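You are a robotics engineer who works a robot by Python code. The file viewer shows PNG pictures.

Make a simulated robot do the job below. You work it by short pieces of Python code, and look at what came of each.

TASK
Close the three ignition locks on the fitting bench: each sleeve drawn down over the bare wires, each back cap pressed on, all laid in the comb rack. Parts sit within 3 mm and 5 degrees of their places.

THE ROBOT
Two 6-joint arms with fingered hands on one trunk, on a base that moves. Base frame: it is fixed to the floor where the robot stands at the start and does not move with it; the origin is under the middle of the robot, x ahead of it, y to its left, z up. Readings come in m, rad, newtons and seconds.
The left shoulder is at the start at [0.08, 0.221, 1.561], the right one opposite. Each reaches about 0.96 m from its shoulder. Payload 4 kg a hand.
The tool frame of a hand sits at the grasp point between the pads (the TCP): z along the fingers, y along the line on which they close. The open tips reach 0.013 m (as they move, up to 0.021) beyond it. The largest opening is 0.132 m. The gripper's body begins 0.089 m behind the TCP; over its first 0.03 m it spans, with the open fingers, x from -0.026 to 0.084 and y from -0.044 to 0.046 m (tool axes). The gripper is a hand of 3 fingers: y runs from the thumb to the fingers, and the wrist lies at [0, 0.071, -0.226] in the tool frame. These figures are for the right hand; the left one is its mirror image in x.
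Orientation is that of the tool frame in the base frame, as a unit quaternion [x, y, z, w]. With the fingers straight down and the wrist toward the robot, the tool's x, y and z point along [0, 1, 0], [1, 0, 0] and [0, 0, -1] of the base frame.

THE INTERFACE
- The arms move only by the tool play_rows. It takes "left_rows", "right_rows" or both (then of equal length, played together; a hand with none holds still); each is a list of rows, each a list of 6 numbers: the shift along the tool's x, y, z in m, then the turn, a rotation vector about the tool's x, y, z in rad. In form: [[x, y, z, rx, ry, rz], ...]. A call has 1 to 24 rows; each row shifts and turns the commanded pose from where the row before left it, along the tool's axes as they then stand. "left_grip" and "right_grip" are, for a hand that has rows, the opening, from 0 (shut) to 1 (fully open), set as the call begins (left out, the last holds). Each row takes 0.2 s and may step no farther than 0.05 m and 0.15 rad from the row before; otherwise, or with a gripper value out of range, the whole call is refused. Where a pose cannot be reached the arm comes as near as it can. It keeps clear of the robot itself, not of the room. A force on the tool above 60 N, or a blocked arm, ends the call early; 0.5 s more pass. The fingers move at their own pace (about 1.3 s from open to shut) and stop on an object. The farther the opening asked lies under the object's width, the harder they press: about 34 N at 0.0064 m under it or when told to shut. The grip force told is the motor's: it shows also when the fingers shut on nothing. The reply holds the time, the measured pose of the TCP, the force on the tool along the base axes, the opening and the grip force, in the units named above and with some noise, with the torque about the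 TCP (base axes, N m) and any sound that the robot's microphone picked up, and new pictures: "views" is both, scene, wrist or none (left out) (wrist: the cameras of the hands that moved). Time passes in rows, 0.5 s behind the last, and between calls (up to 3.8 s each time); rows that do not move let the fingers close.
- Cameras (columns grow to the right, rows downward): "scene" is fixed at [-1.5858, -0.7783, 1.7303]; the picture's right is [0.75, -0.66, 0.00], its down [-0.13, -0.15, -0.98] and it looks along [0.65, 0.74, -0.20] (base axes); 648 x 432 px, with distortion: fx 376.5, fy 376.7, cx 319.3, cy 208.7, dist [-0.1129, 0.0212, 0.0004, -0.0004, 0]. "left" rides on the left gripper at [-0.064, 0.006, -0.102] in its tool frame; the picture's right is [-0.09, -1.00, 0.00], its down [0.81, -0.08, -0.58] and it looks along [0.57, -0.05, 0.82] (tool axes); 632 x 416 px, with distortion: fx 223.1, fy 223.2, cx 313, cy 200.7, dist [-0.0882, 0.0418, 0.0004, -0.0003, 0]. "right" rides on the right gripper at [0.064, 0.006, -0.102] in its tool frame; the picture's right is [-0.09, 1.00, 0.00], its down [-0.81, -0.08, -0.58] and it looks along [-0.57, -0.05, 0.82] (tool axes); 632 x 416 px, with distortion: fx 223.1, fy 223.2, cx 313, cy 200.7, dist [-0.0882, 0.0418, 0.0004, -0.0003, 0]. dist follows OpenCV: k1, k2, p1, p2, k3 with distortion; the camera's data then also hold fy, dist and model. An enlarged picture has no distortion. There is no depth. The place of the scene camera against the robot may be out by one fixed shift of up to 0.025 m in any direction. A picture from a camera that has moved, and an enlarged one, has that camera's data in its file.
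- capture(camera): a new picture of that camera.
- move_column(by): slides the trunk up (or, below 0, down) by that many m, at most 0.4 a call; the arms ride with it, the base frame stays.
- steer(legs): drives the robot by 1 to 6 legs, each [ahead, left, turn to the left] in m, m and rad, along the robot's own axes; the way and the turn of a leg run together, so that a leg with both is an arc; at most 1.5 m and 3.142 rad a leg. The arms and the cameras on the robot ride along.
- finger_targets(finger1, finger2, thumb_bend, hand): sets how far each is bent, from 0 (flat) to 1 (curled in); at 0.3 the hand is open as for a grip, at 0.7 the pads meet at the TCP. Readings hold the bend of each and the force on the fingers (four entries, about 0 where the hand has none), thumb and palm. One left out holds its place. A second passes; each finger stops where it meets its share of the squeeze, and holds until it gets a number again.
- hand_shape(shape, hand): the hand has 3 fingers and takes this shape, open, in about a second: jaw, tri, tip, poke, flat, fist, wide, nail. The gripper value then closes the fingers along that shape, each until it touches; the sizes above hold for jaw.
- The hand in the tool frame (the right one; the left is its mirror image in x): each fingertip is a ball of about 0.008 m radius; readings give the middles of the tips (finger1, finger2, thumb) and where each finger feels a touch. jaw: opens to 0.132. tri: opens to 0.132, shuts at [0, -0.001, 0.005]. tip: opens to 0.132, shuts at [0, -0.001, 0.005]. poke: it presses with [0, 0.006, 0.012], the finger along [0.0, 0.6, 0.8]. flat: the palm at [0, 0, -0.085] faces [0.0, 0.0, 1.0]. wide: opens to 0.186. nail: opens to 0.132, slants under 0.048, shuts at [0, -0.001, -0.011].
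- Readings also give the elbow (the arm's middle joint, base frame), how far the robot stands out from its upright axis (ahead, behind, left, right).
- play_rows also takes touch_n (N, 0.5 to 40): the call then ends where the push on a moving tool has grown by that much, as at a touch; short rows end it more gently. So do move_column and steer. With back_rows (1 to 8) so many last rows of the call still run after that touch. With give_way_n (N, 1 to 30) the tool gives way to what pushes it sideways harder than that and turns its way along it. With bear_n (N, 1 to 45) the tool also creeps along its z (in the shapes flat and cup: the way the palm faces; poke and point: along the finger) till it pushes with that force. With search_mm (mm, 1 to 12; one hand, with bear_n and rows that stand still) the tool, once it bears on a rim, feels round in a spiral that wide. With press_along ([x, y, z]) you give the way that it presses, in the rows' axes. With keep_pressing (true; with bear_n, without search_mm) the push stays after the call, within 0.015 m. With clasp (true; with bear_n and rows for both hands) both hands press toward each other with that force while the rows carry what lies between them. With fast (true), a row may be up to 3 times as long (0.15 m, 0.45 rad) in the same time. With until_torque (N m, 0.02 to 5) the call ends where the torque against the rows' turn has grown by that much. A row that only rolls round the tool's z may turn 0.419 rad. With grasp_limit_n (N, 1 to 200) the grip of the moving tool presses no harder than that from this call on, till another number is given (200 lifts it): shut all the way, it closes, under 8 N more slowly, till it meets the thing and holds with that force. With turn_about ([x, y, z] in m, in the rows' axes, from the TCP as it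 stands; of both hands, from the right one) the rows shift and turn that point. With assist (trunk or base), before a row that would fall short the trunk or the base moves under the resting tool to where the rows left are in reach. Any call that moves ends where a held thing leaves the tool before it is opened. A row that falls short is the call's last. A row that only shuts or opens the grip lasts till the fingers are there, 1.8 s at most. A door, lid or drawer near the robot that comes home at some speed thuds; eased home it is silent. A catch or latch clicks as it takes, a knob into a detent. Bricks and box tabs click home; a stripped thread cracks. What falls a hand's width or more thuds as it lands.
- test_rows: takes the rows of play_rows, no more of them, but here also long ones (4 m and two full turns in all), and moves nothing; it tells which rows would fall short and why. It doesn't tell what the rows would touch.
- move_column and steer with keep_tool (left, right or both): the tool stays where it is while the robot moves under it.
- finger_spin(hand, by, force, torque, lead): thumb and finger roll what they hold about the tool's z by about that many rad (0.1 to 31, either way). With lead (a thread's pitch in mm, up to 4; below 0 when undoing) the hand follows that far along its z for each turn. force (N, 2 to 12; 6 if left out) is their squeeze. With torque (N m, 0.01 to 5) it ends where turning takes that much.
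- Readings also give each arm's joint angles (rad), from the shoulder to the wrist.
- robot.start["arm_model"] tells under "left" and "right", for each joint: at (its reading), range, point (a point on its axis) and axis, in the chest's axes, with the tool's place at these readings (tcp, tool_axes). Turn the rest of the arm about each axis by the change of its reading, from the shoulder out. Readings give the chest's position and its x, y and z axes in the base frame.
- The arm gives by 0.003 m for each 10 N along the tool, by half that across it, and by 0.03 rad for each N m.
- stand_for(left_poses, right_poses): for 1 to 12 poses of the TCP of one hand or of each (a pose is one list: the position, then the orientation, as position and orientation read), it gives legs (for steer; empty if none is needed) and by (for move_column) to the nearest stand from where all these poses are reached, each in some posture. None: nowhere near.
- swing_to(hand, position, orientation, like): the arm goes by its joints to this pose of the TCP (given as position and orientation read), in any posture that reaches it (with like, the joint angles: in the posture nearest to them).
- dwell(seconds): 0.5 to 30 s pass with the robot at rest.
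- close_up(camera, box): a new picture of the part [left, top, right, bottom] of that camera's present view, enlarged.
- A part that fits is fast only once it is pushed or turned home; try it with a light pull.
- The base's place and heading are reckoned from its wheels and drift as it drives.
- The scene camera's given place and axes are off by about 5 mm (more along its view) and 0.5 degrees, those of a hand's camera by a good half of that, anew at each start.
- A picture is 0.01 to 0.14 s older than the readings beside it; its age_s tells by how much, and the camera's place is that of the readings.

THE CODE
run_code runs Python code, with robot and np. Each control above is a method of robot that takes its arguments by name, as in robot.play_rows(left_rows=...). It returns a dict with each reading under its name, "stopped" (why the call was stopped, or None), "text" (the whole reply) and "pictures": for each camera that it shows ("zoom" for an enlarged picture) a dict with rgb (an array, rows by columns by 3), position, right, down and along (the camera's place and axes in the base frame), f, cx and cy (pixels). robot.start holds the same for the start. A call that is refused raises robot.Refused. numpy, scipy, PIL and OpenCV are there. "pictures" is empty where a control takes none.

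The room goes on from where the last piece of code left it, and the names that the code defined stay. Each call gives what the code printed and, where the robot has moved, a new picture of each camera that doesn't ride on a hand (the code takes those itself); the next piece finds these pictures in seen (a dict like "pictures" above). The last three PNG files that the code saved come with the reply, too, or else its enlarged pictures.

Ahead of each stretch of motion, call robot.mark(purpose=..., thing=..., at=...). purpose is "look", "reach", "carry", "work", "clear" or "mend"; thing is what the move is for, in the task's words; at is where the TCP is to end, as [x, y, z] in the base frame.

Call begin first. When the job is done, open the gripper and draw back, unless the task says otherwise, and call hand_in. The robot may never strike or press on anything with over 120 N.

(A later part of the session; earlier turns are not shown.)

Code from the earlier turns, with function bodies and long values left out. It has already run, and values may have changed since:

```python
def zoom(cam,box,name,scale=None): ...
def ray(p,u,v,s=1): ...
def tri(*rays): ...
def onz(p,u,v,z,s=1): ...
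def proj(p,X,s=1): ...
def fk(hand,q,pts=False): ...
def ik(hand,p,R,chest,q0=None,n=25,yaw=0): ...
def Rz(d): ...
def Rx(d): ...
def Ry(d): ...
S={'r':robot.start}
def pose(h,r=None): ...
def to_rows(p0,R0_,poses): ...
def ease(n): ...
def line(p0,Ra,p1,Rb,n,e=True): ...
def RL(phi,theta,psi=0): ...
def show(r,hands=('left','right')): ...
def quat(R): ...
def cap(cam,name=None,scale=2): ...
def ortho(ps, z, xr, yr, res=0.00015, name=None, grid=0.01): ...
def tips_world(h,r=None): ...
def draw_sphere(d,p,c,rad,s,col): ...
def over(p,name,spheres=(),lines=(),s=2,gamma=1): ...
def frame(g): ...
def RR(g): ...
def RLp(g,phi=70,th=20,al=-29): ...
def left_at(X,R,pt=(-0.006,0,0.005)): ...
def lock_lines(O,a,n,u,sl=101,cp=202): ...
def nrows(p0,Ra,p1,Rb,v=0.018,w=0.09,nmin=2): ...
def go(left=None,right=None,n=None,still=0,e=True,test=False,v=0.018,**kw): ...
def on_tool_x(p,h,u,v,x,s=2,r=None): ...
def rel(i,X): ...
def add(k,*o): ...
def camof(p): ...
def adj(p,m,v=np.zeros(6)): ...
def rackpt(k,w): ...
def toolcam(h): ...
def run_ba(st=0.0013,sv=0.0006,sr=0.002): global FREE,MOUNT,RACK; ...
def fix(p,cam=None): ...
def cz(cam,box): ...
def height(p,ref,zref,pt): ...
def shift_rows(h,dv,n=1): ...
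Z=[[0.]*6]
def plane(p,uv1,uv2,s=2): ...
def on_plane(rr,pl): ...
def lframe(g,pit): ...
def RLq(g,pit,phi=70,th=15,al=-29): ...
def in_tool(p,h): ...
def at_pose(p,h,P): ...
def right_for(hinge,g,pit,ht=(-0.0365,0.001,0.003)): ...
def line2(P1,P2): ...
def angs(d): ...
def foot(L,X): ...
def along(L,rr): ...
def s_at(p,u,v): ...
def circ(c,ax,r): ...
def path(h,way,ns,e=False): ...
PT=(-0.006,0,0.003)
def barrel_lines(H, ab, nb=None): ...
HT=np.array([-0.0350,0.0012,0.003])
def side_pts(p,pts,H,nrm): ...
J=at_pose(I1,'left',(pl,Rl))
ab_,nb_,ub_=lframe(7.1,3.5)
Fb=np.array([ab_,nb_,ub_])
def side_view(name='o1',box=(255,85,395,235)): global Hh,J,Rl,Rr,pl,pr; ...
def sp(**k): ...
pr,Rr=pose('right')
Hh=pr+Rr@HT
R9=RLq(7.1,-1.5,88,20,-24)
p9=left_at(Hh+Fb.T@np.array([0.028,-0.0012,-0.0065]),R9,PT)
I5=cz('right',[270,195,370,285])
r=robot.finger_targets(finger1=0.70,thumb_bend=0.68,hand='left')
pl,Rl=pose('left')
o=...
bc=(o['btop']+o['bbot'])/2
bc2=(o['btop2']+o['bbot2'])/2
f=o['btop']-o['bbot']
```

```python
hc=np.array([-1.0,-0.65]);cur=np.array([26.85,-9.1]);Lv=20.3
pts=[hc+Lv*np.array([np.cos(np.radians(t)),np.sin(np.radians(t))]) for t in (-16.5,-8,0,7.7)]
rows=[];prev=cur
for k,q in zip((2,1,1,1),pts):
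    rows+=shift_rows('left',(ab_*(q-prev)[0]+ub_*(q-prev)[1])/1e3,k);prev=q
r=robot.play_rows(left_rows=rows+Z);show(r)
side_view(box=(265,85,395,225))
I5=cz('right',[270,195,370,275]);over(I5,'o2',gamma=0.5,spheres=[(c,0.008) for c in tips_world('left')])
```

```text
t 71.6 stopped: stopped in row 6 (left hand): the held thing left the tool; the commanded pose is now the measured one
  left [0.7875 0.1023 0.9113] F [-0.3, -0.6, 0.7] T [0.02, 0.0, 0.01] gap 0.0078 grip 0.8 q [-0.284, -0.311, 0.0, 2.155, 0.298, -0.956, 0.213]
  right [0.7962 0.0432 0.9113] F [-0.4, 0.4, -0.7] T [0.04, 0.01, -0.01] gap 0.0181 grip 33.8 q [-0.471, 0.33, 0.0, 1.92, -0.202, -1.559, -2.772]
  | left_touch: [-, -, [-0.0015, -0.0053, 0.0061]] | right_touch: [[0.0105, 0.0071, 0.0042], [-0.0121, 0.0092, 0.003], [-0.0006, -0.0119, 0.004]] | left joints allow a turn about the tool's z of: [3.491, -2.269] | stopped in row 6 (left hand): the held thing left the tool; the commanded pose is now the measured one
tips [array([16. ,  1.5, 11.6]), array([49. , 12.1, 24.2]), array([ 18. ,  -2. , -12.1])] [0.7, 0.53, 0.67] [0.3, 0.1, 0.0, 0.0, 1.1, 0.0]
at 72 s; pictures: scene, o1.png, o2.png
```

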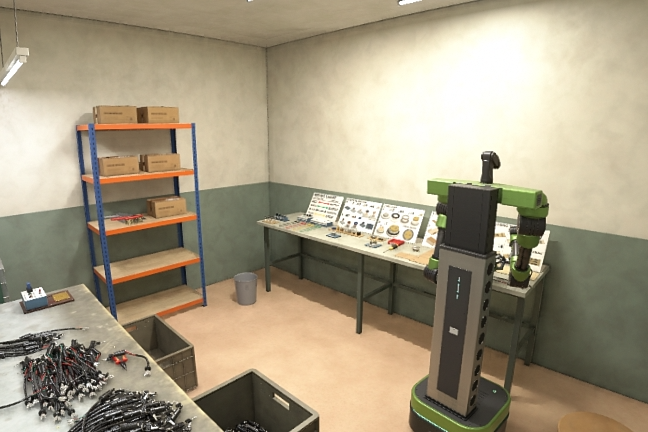

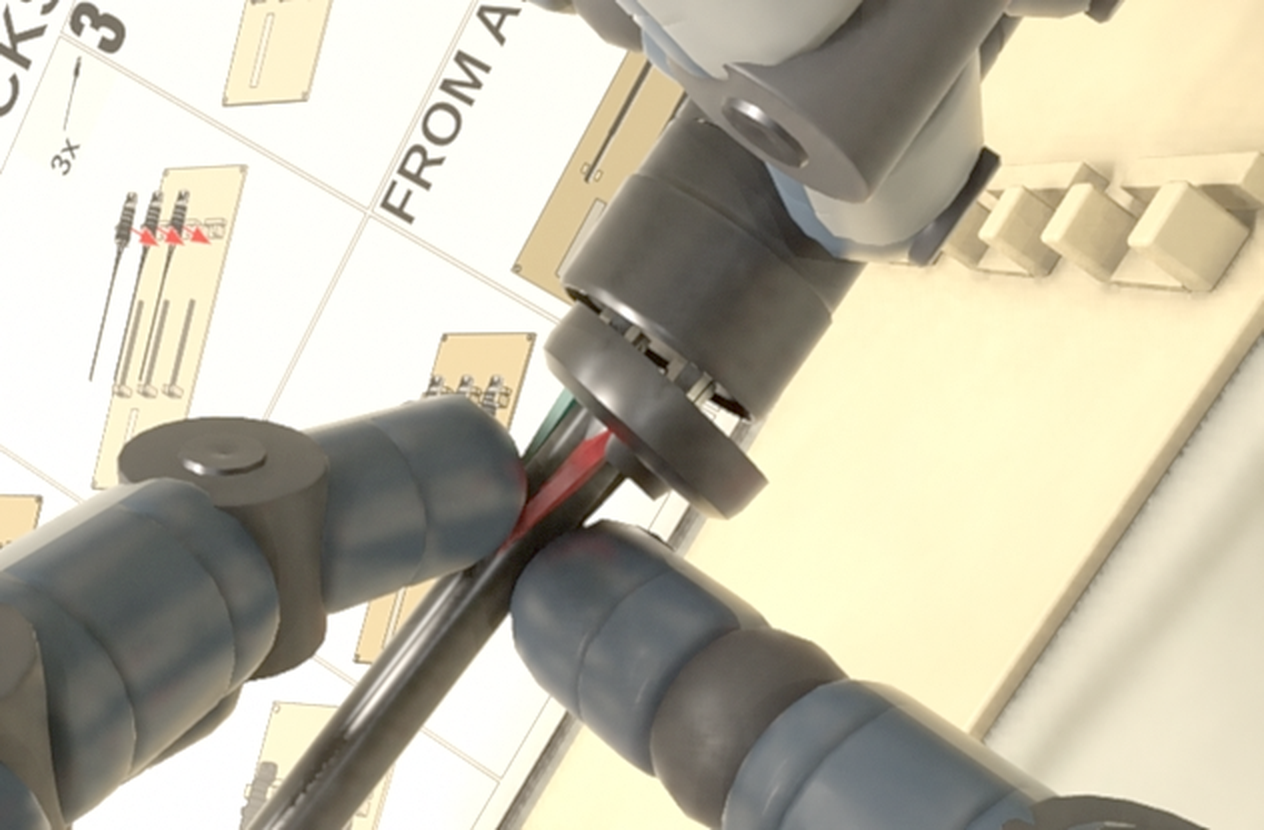

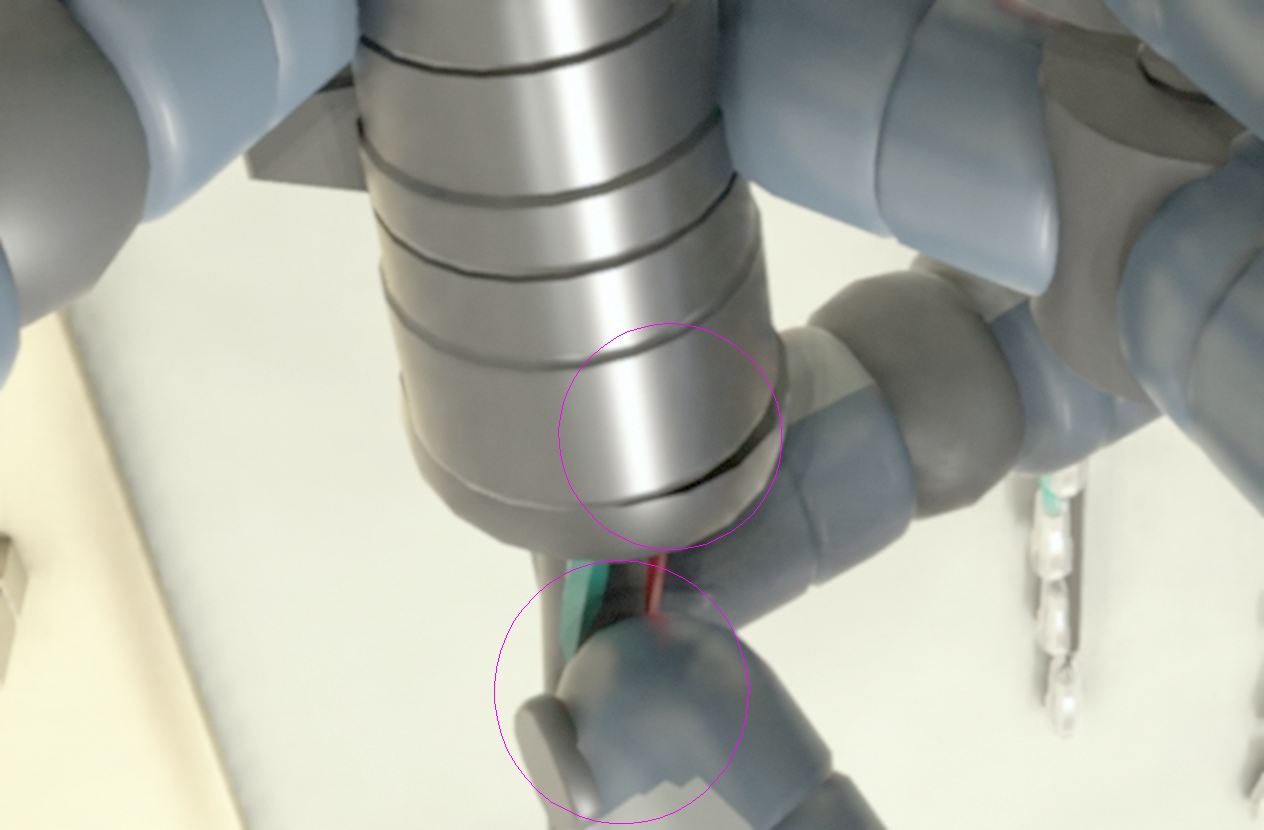

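```python
r=robot.dwell(seconds=0.5);show(r);print(r['left_fingertips'])
side_view(box=(265,85,395,225))
over(J,'o1',gamma=0.6,spheres=[(c,0.008) for c in tips_world('left')])
I5=cz('right',[270,195,370,275]);over(I5,'o2',gamma=0.5,spheres=[(c,0.008) for c in tips_world('left')])
over(cap('left'),'o3')
```

```text
t 72.5 stopped: None
  left [0.7875 0.1025 0.9116] F [-0.1, 0.5, -0.2] T [0.01, 0.01, 0.0] gap 0.0146 grip 0.1 q [-0.284, -0.311, 0.0, 2.155, 0.298, -0.955, 0.213]
  right [0.7961 0.043  0.911 ] F [1.1, -0.6, -0.6] T [-0.05, -0.01, 0.01] gap 0.018 grip 33.7 q [-0.471, 0.33, 0.0, 1.92, -0.202, -1.559, -2.773]
  | left_mean force: [-0.19, 0.37, -0.38] | right_mean force: [0.09, -0.17, -0.08] | right_touch: [[0.0111, 0.0076, 0.0041], [-0.0115, 0.0098, 0.0031], [-0.0001, -0.0123, 0.0039]]
[[-0.0125, 0.006, 0.0045], [0.0119, 0.0359, 0.0049], [0.0002, -0.0195, 0.002]]
tips [array([15.9, -0.7, 10.5]), array([49.4, 12.2, 24.7]), array([ 15.5,  -3.5, -18. ])] [0.71, 0.53, 0.61] [0.0, 0.0, 0.0, 0.1, 0.0, 0.0]
at 73 s; pictures: scene, o1.png, o2.png, o3.png
```

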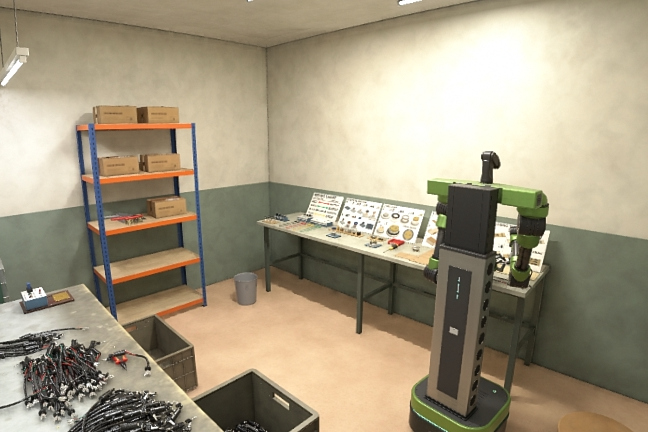

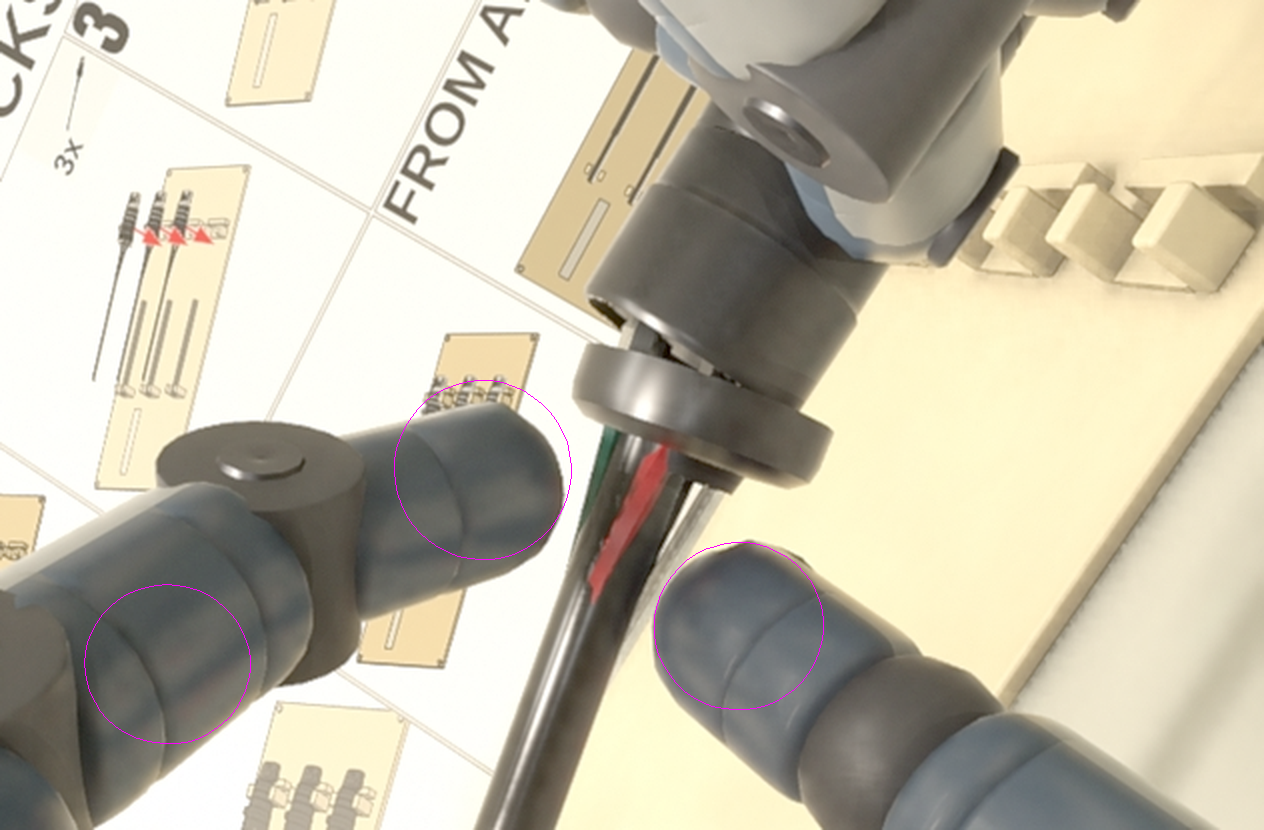

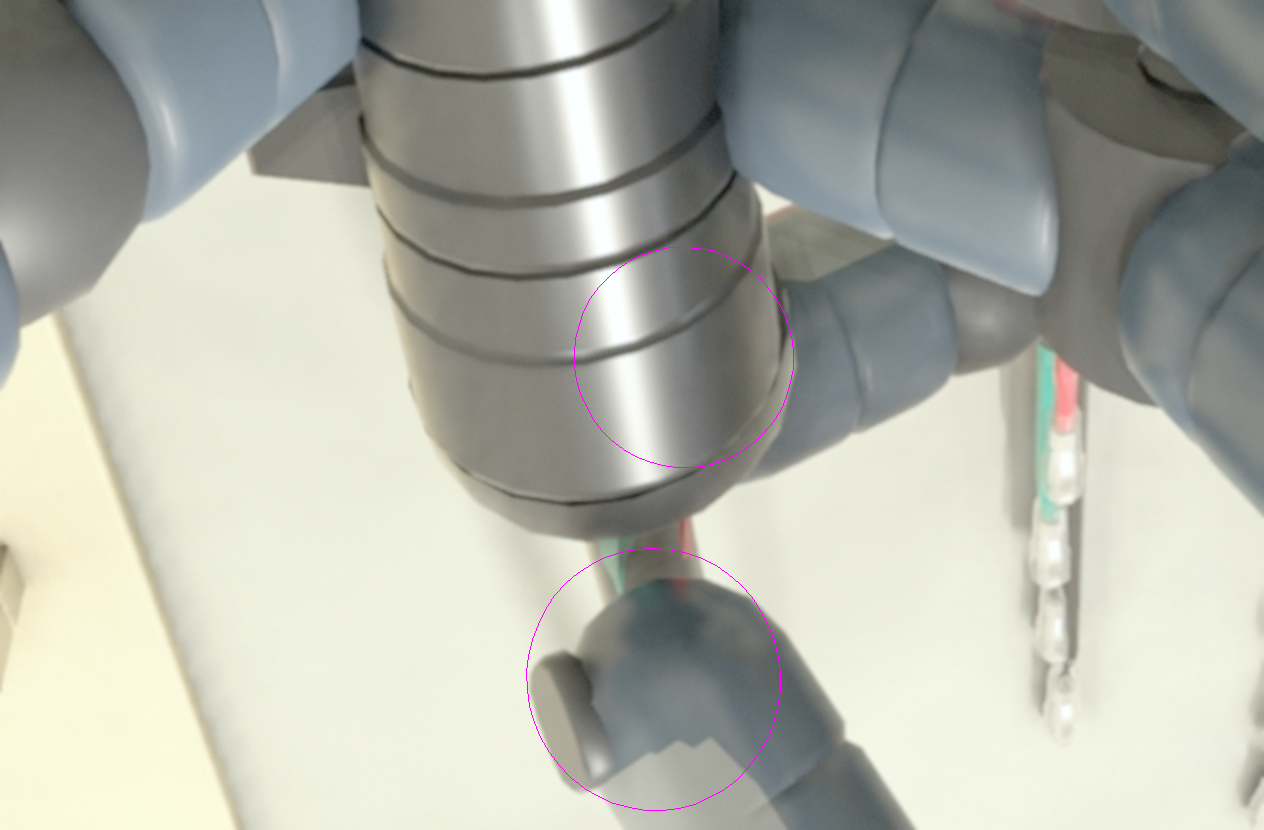

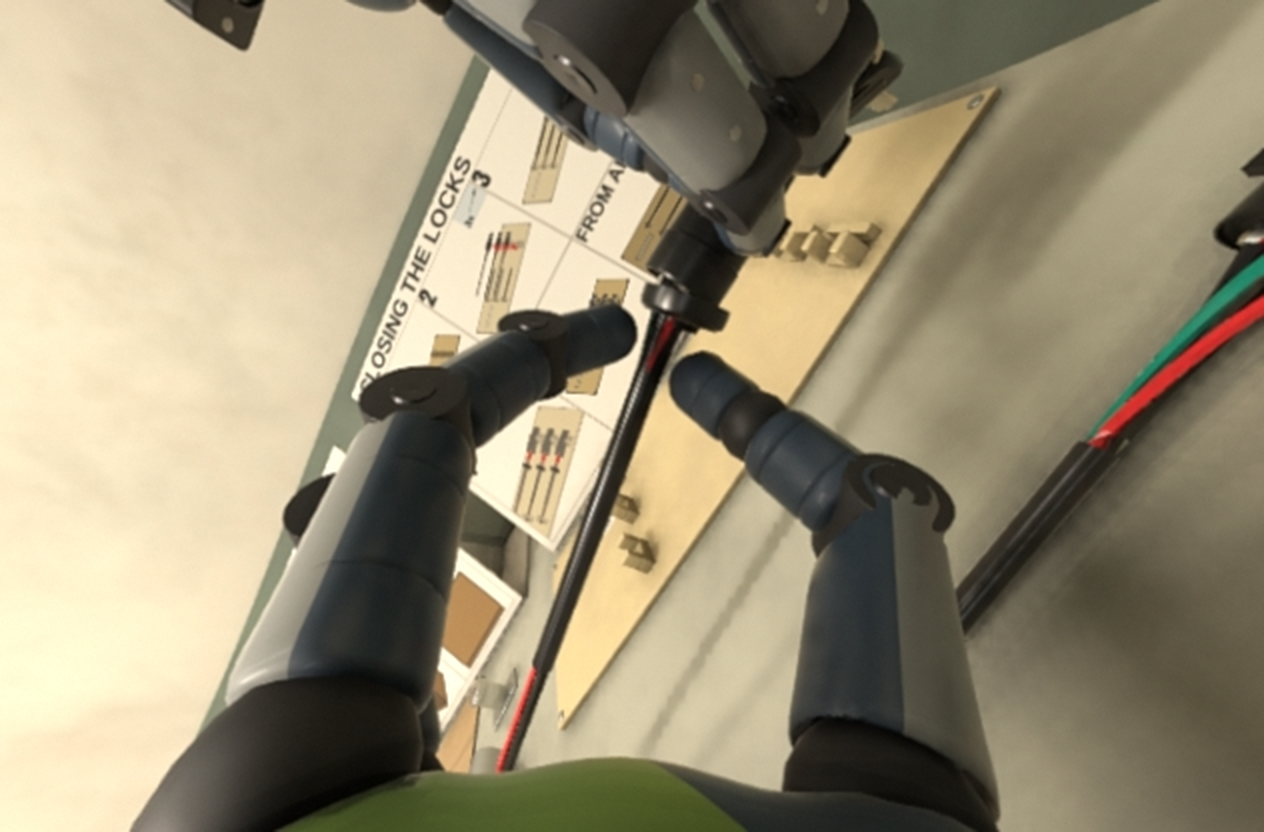

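```python
show(S['r'],['left','right'])
```

```text
t 72.5 stopped: None
  left [0.7875 0.1025 0.9116] F [-0.1, 0.5, -0.2] T [0.01, 0.01, 0.0] gap 0.0146 grip 0.1 q [-0.284, -0.311, 0.0, 2.155, 0.298, -0.955, 0.213]
  right [0.7961 0.043  0.911 ] F [1.1, -0.6, -0.6] T [-0.05, -0.01, 0.01] gap 0.018 grip 33.7 q [-0.471, 0.33, 0.0, 1.92, -0.202, -1.559, -2.773]
  | left_mean force: [-0.19, 0.37, -0.38] | right_mean force: [0.09, -0.17, -0.08] | right_touch: [[0.0111, 0.0076, 0.0041], [-0.0115, 0.0098, 0.0031], [-0.0001, -0.0123, 0.0039]]
at 73 s; pictures: none, as the robot has not moved
```

```python
pL=cap('left','l');pR=cap('right','r')
side_view('o1')
```

```text
tips [array([15.9, -0.7, 10.5]), array([49.4, 12.2, 24.7]), array([ 15.5,  -3.5, -18. ])] [0.71, 0.53, 0.61] [0.0, 0.0, 0.0, 0.1, 0.0, 0.0]
at 73 s; pictures: l.png, r.png, o1.png
```

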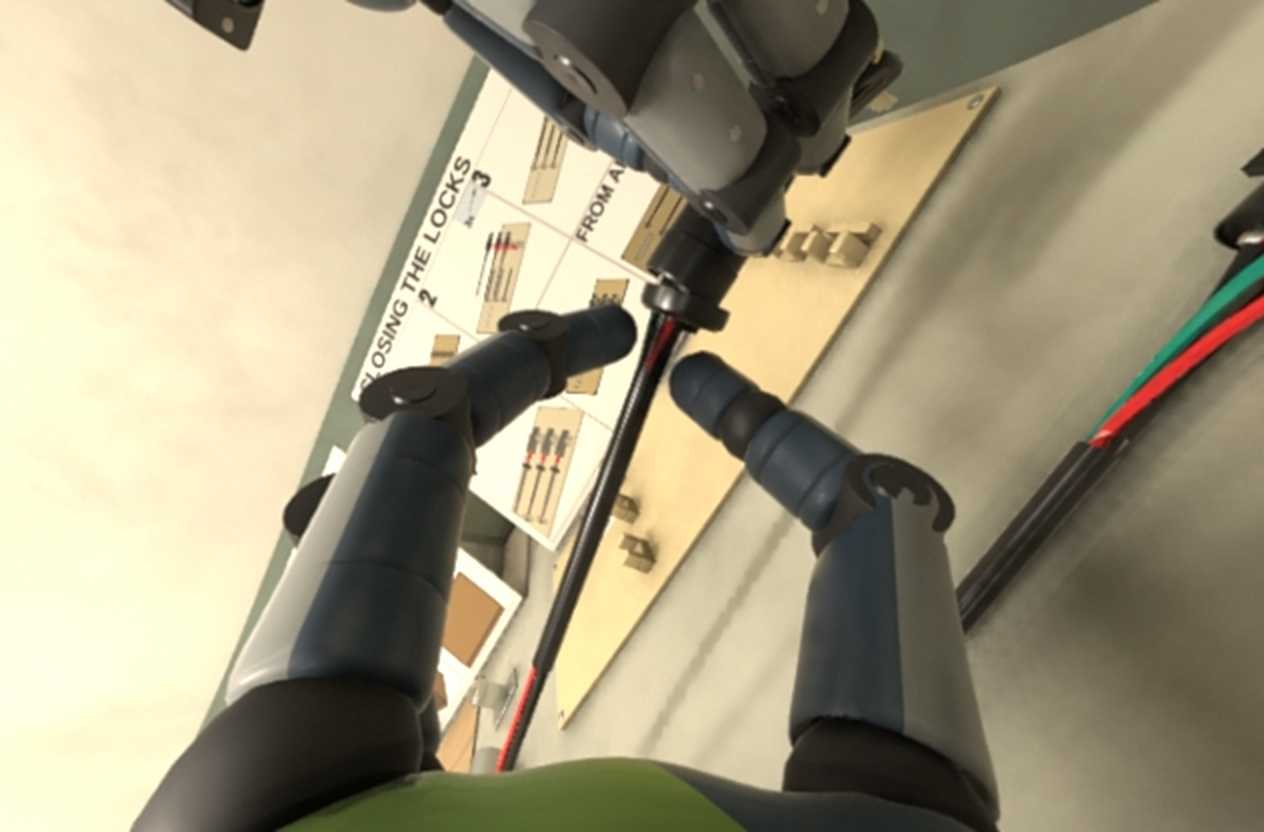

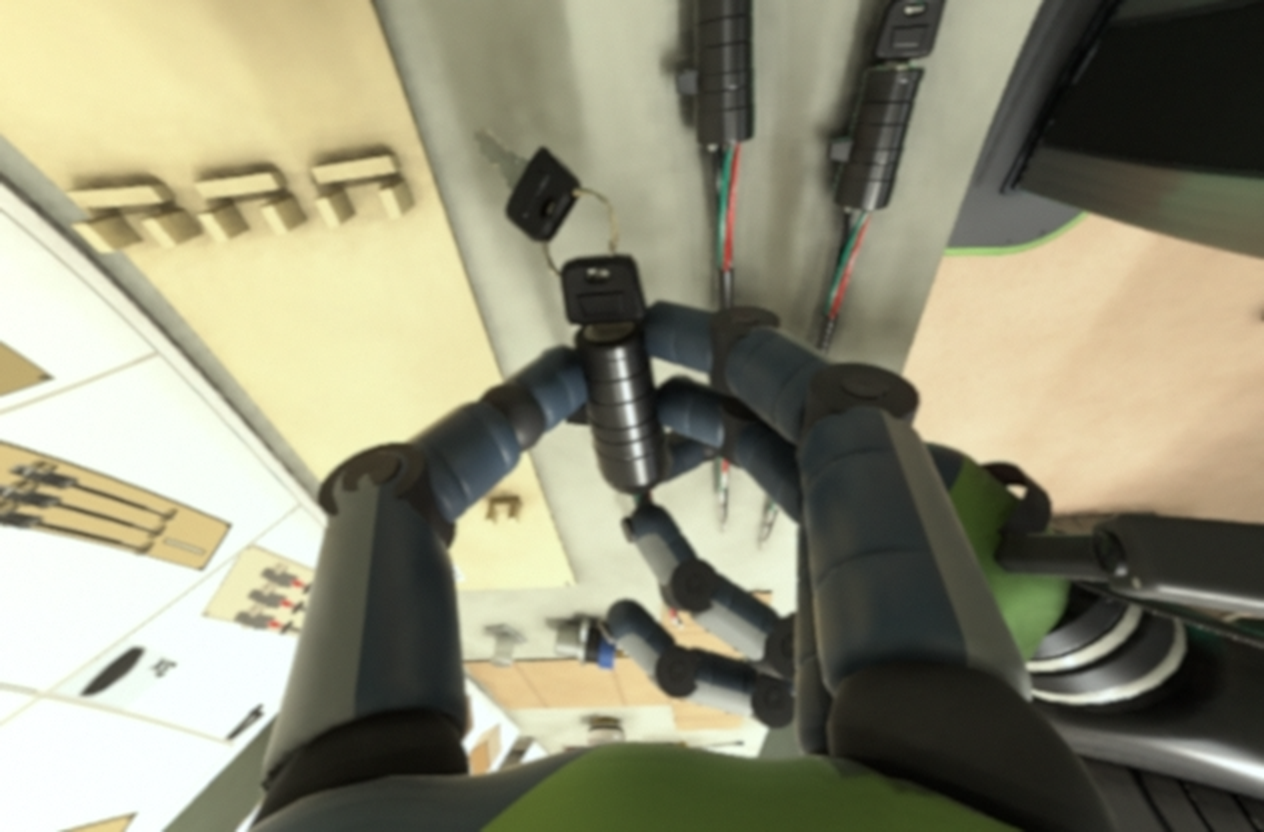

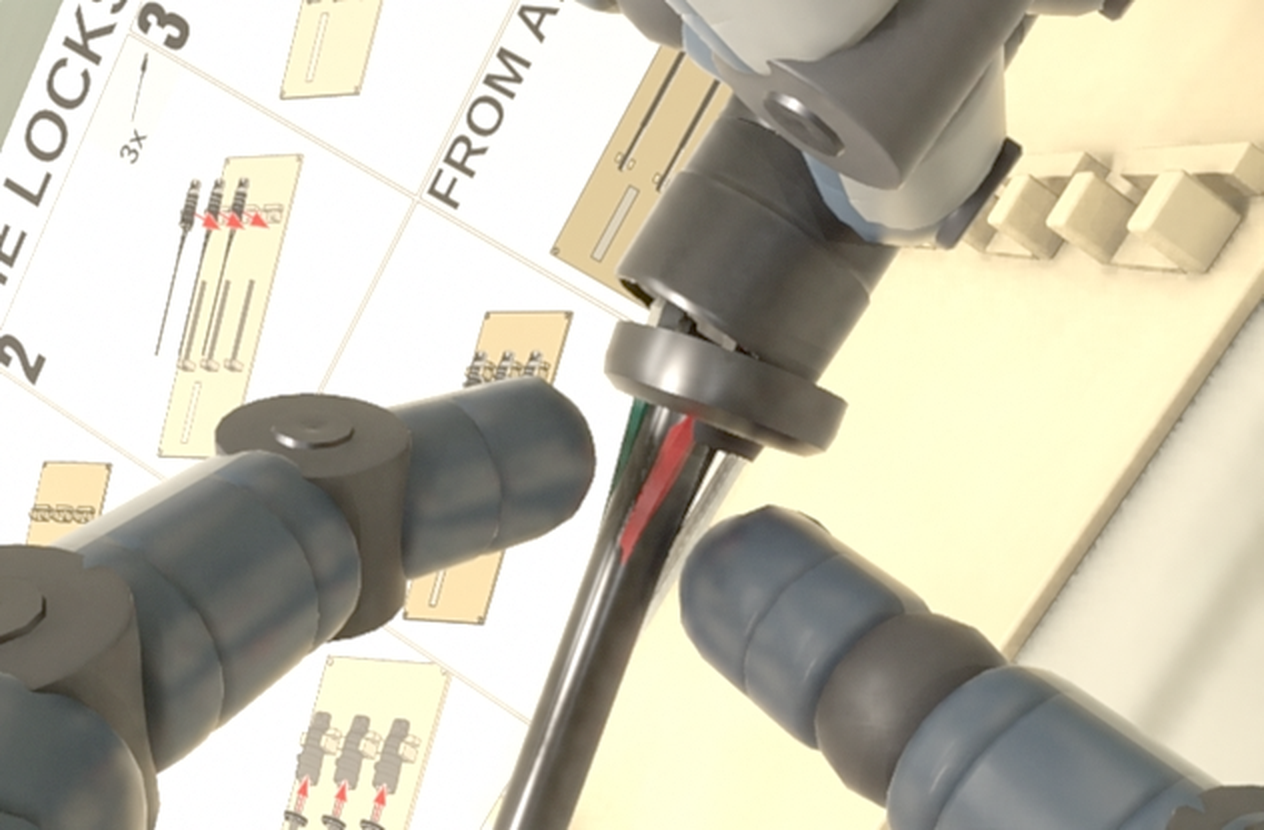

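```python
sp(f1=(520,452),f1edge=(595,455),th=(768,592),thedge=(770,507),cap_rt=(607,368),cap_rb=(828,452),cap_ft=(620,320),cap_fb=(846,402),bar_t=(621,277),bar_b=(820,382),bar_t2=(680,170),bar_b2=(868,292),sl1=(610,560),sl2=(520,830))
print(Rl.T@ab_,Rl.T@nb_,Rl.T@ub_)
print(S['r']['left_fingertips'])
```

```text
{'f1': array([16.9,  9.8]), 'f1edge': array([13.3,  3.2]), 'th': array([ 15.7, -21. ]), 'thedge': array([  8.2, -15.7]), 'cap_rt': array([5.6, 6.8]), 'cap_rb': array([  0.3, -17.8]), 'cap_ft': array([1.1, 8.2]), 'cap_fb': array([ -4.8, -16.4]), 'bar_t': array([-2.2, 10.3]), 'bar_b': array([ -4.9, -12.8]), 'bar_t2': array([-13.2,  10.9]), 'bar_b2': array([-14.7, -11.8]), 'sl1': array([21.5, -4.1]), 'sl2': array([ 51.6, -12.1])}
[ 0.8188  0.4561 -0.3487] [0.3038 0.1713 0.9372] [-0.4872  0.8733 -0.0017]
[[-0.0125, 0.006, 0.0045], [0.0119, 0.0359, 0.0049], [0.0002, -0.0195, 0.002]]
at 73 s; pictures: none, as the robot has not moved
```

```python
dv=-0.0105*ab_+0.0015*nb_
robot.mark(purpose="work",thing="back cap of the far lock",at=[float(x) for x in pl+dv])
r=robot.play_rows(left_rows=shift_rows('left',dv,7),touch_n=4);show(r)
side_view('o1')
```

```text
t 74.6 stopped: None
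  left [0.7889 0.0939 0.9111] F [-0.7, 1.5, 0.2] T [0.03, -0.02, 0.03] gap 0.0053 grip 2.6 q [-0.318, -0.295, 0.0, 2.143, 0.267, -0.951, 0.251]
  right [0.7968 0.0422 0.913 ] F [1.4, -1.1, 1.2] T [-0.01, 0.02, -0.05] gap 0.018 grip 34.1 q [-0.469, 0.33, 0.0, 1.922, -0.202, -1.559, -2.772]
  | left_touch: [[-0.0078, 0.0051, 0.0069], -, [-0.0029, -0.0049, 0.0078]] | right_touch: [[0.0115, 0.0075, 0.0045], [-0.012, 0.0081, 0.0033], [-0.0003, -0.0122, 0.0039]] | left joints allow a turn about the tool's z of: [3.491, -2.269]
tips [array([ 8.9,  0.6, 11.2]), array([41.4, 11.9, 22.6]), array([12.2,  1.1, -9.4])] [0.69, 0.53, 0.7] [1.1, 0.0, 0.0, 0.1, 4.4, 0.0]
at 75 s; pictures: scene, o1.png
```

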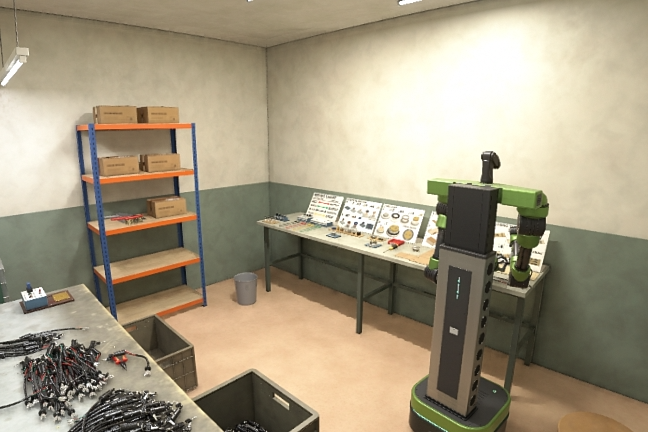

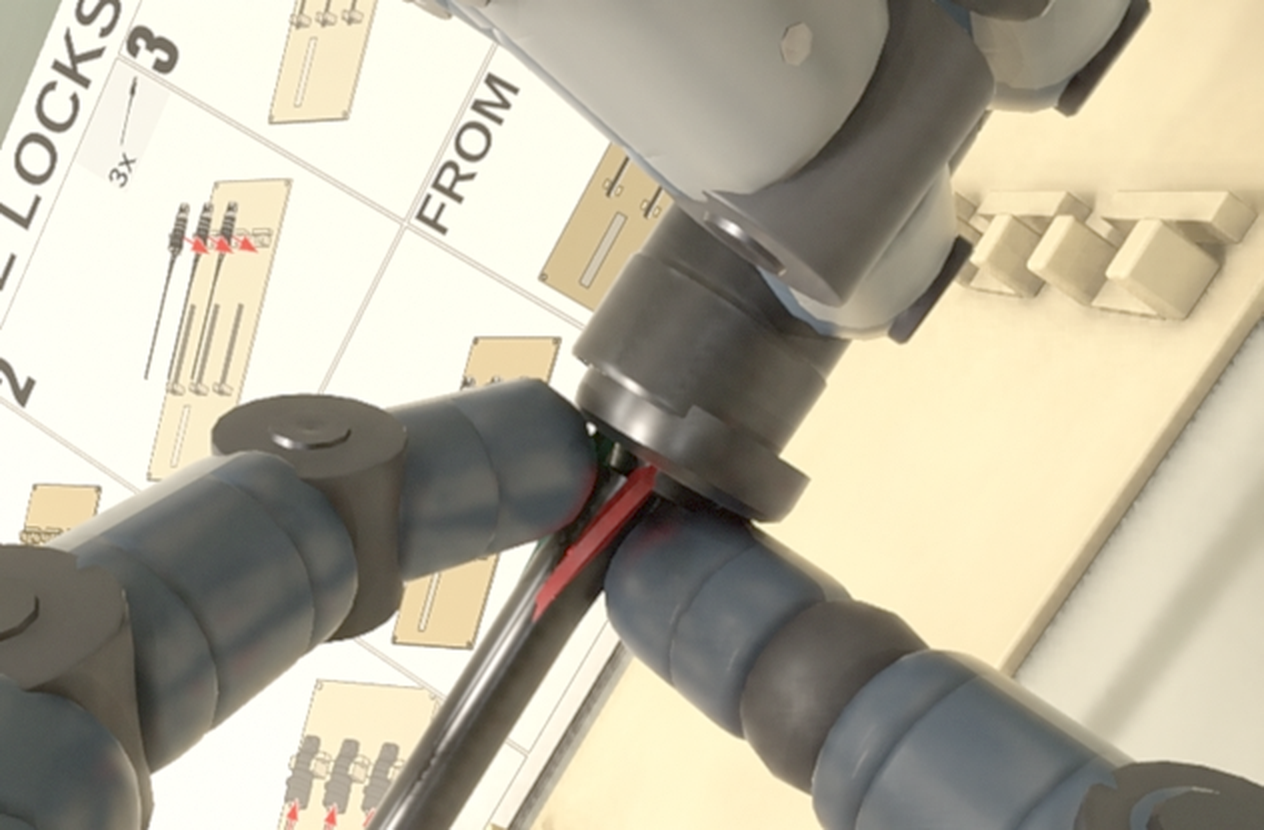

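```python
sp(cap_rt=(580,410),cap_rb=(778,522),cap_fb=(809,480),bar_t=(574,353),bar_b=(778,458),bar_t2=(638,255),bar_b2=(827,382))
dv=0.0032*ub_
robot.mark(purpose="work",thing="back cap of the far lock",at=[float(x) for x in pl+dv])
r=robot.play_rows(left_rows=Z+shift_rows('left',dv,4)+Z,bear_n=5,press_along=[float(x) for x in Rl.T@(-ab_)]);show(r)
side_view('o1')
```

```text
{'cap_rt': array([2.4, 4.7]), 'cap_rb': array([  1.1, -19.7]), 'cap_fb': array([ -4.2, -20. ]), 'bar_t': array([-1.9,  8.1]), 'bar_b': array([ -4.3, -15.8]), 'bar_t2': array([-12.8,   7.8]), 'bar_b2': array([-13.3, -15.7])}
t 76.9 stopped: None
  left [0.7899 0.094  0.914 ] F [-2.2, 6.4, -2.2] T [0.1, 0.03, 0.01] gap 0.0129 grip 3.4 q [-0.316, -0.291, 0.0, 2.15, 0.262, -0.96, 0.257]
  right [0.7955 0.0415 0.9121] F [1.3, -5.9, 2.6] T [0.0, 0.0, -0.04] gap 0.018 grip 33.6 q [-0.468, 0.33, 0.0, 1.922, -0.204, -1.56, -2.775]
  | left_touch: [-, -, [-0.0063, -0.0182, 0.0123]] | right_touch: [[0.0109, 0.0073, 0.0041], [-0.0118, 0.0091, 0.0028], [-0.0004, -0.0116, 0.0034]] | left joints allow a turn about the tool's z of: [3.491, -2.269]
tips [array([ 9.3,  2. , 13.9]), array([42.2, 14.1, 26.6]), array([  9.1,   1.9, -13.9])] [0.7, 0.53, 0.66] [0.1, 0.1, 0.1, 0.0, 6.8, 0.1]
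at 77 s; pictures: scene, o1.png
```

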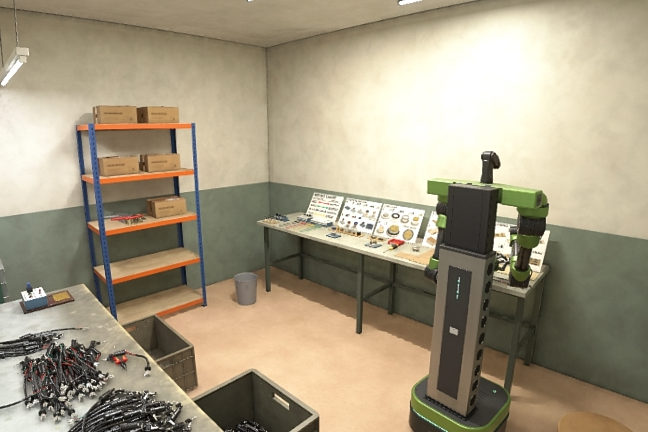

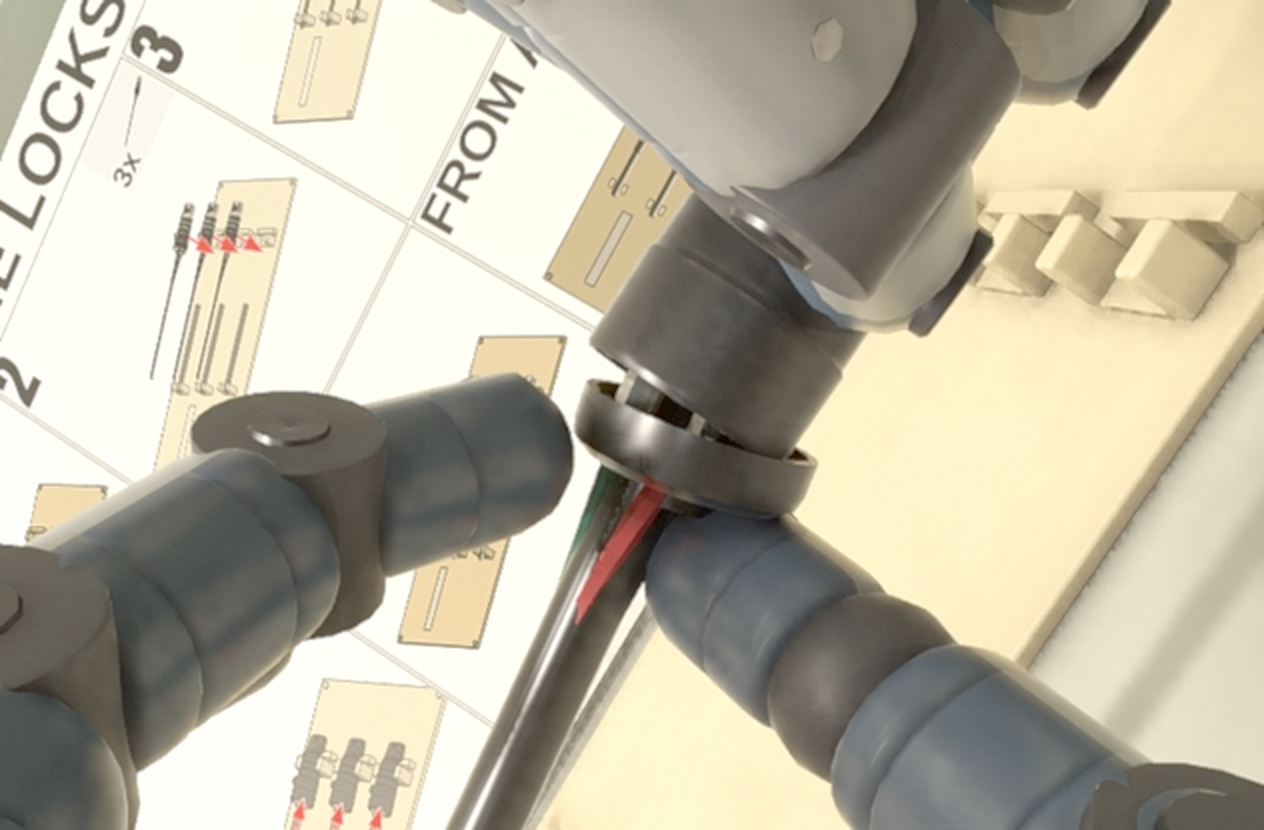

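```python
J=at_pose(cz('left',[300,130,370,200]),'left',(pl,Rl))
# grid in (a,u)
L=[]
for a in range(-10,25,5): L.append([Hh+ab_*a/1e3+ub_*u/1e3 for u in (-25,20)])
for u in range(-25,25,5): L.append([Hh+ab_*a/1e3+ub_*u/1e3 for a in (-10,20)])
over(J,'o2',lines=L,gamma=0.6)
print(J['rgb'].shape)
print(S['r']['text'])
```

```text
(415, 632, 3)
clock: 76.9
left_position: [0.7899, 0.094, 0.914]
left_orientation: [0.447, 0.559, 0.302, 0.63]
left_wrist_force: [-2.2, 6.4, -2.2]
left_torque: [0.1, 0.03, 0.01]
left_finger_gap: 0.0129
left_grip_force: 3.4
left_shape: fingers
left_bend: [0.7, 0.53, 0.66]
left_finger forces: [0.1, 0.1, 0.1, 0.0, 6.8, 0.1]
left_fingertips: [[-0.0125, 0.0078, 0.0049], [0.0119, 0.0359, 0.0049], [0.0007, -0.0166, 0.005]]
left_touch: [-, -, [-0.0063, -0.0182, 0.0123]]
left_joint angles: [-0.316, -0.291, 0.0, 2.15, 0.262, -0.96, 0.257]
left_elbow: [0.2544, 0.2778, 0.9229]
right_position: [0.7955, 0.0415, 0.9121]
right_orientation: [0.727, -0.685, -0.025, -0.032]
right_wrist_force: [1.3, -5.9, 2.6]
right_torque: [0.0, 0.0, -0.04]
right_finger_gap: 0.018
right_grip_force: 33.6
right_shape: jaw
right_bend: [0.68, 0.67, 0.64]
right_finger forces: [16.2, 15.4, 0.0, 0.0, 32.4, 0.0]
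right_fingertips: [[0.0117, 0.0114, 0.0055], [-0.0121, 0.0136, 0.0026], [-0.0004, -0.0185, 0.003]]
right_touch: [[0.0109, 0.0073, 0.0041], [-0.0118, 0.0091, 0.0028], [-0.0004, -0.0116, 0.0034]]
right_joint angles: [-0.468, 0.33, 0.0, 1.922, -0.204, -1.56, -2.775]
right_elbow: [0.4632, -0.1136, 0.9531]
left joints allow a turn about the tool's z of: [3.491, -2.269]
trunk travel left (down, up): [-0.546, 0.294]
robot x, y, heading: [0.2433, 0.0377, 0.0]
stands out: [0.616, 0.29, 0.312, 0.317]
chest position: [0.2462, 0.0361, 1.2938]
chest axes: [[1.0, 0.0021, -0.0019], [-0.0021, 1.0, -0.0004], [0.0018, 0.0004, 1.0]]
at 77 s; pictures: o2.png
```

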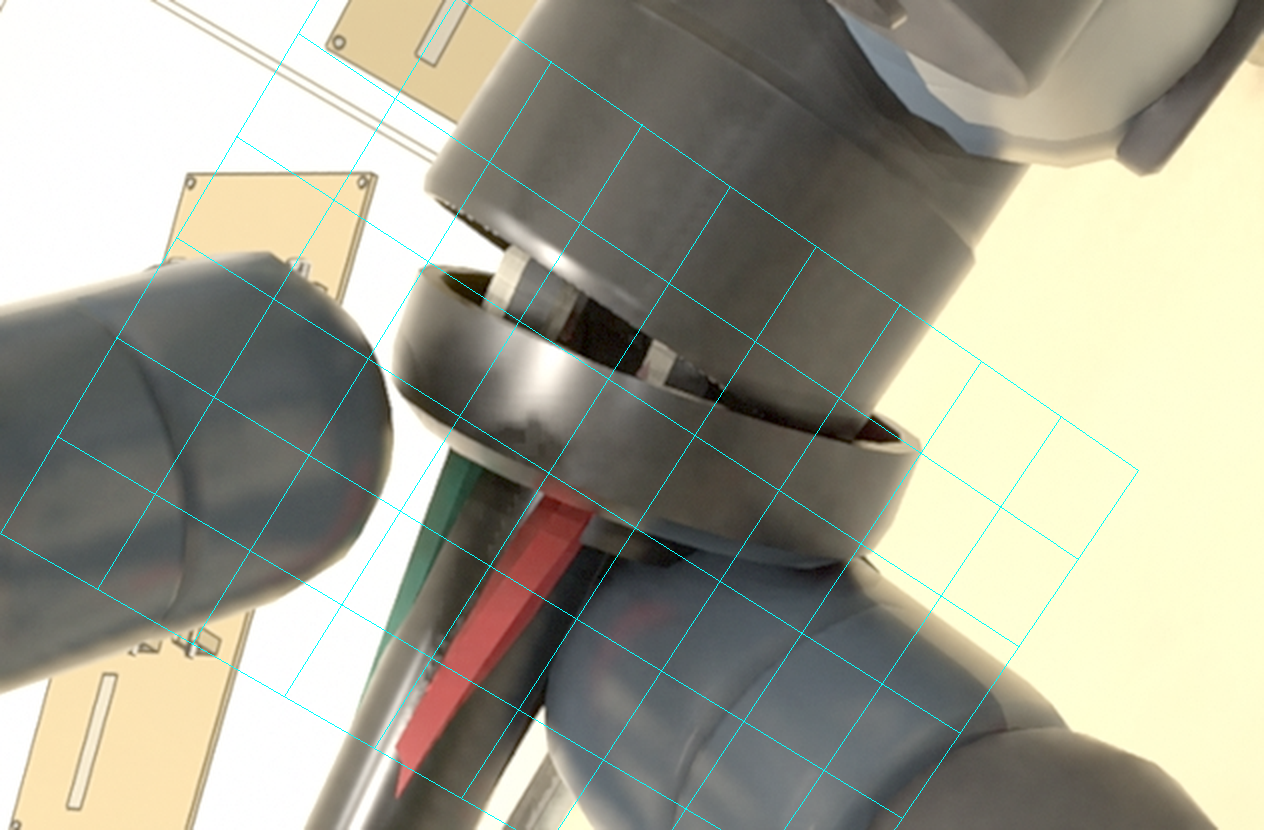

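```python
print(RACK)
print(robot.start['arm_model']['right'])
pR=fix(cap('right'),'right');pL=fix(cap('left'),'left')
ortho([pR],0.801,(0.62,1.08),(-0.15,0.6),res=0.0006,name='o1',grid=0.05)
ortho([pL],0.801,(0.62,1.08),(-0.15,0.6),res=0.0006,name='o2',grid=0.05)
```

```text
[0.9034 0.019  4.4047 0.8243 0.0517 0.0138 0.2131 0.0081]
{'at': [-0.03037, 0.89099, 0.0, 0.43773, 0.02164, -2.02441, 0.03281], 'range': [[-1.8675, 1.8675], [-1.15192, 2.16421], [0.0, 0.0], [0.03491, 2.56563], [-2.86234, 2.86234], [-2.00713, 2.00713], [-3.00197, 3.00197]], 'point': [[0.0736, -0.2209, 0.104], [0.074, -0.2209, 0.0004], [0.1617, -0.2183, -0.07], [0.3901, -0.2113, -0.2046], [0.4875, -0.2084, -0.2673], [0.7134, -0.2015, -0.3222], [0.6687, -0.2015, -0.3761]], 'axis': [[0.0038, 0.0001, -1.0], [0.0304, -0.9995, 0.0001], [0.0, 0.0, 0.0], [0.0304, -0.9995, 0.0001], [0.9713, 0.0295, -0.236], [0.0253, -0.9995, -0.021], [-0.6381, 0.0001, -0.7699]], 'slides': [False, False, False, False, False, False, False], 'tcp': [0.644, -0.2015, -0.5482], 'tool_axes': [[0.0, 1.0, 0.0001], [1.0, 0.0, 0.006], [0.006, 0.0001, -1.0]]}
at 77 s; pictures: o1.png, o2.png
```

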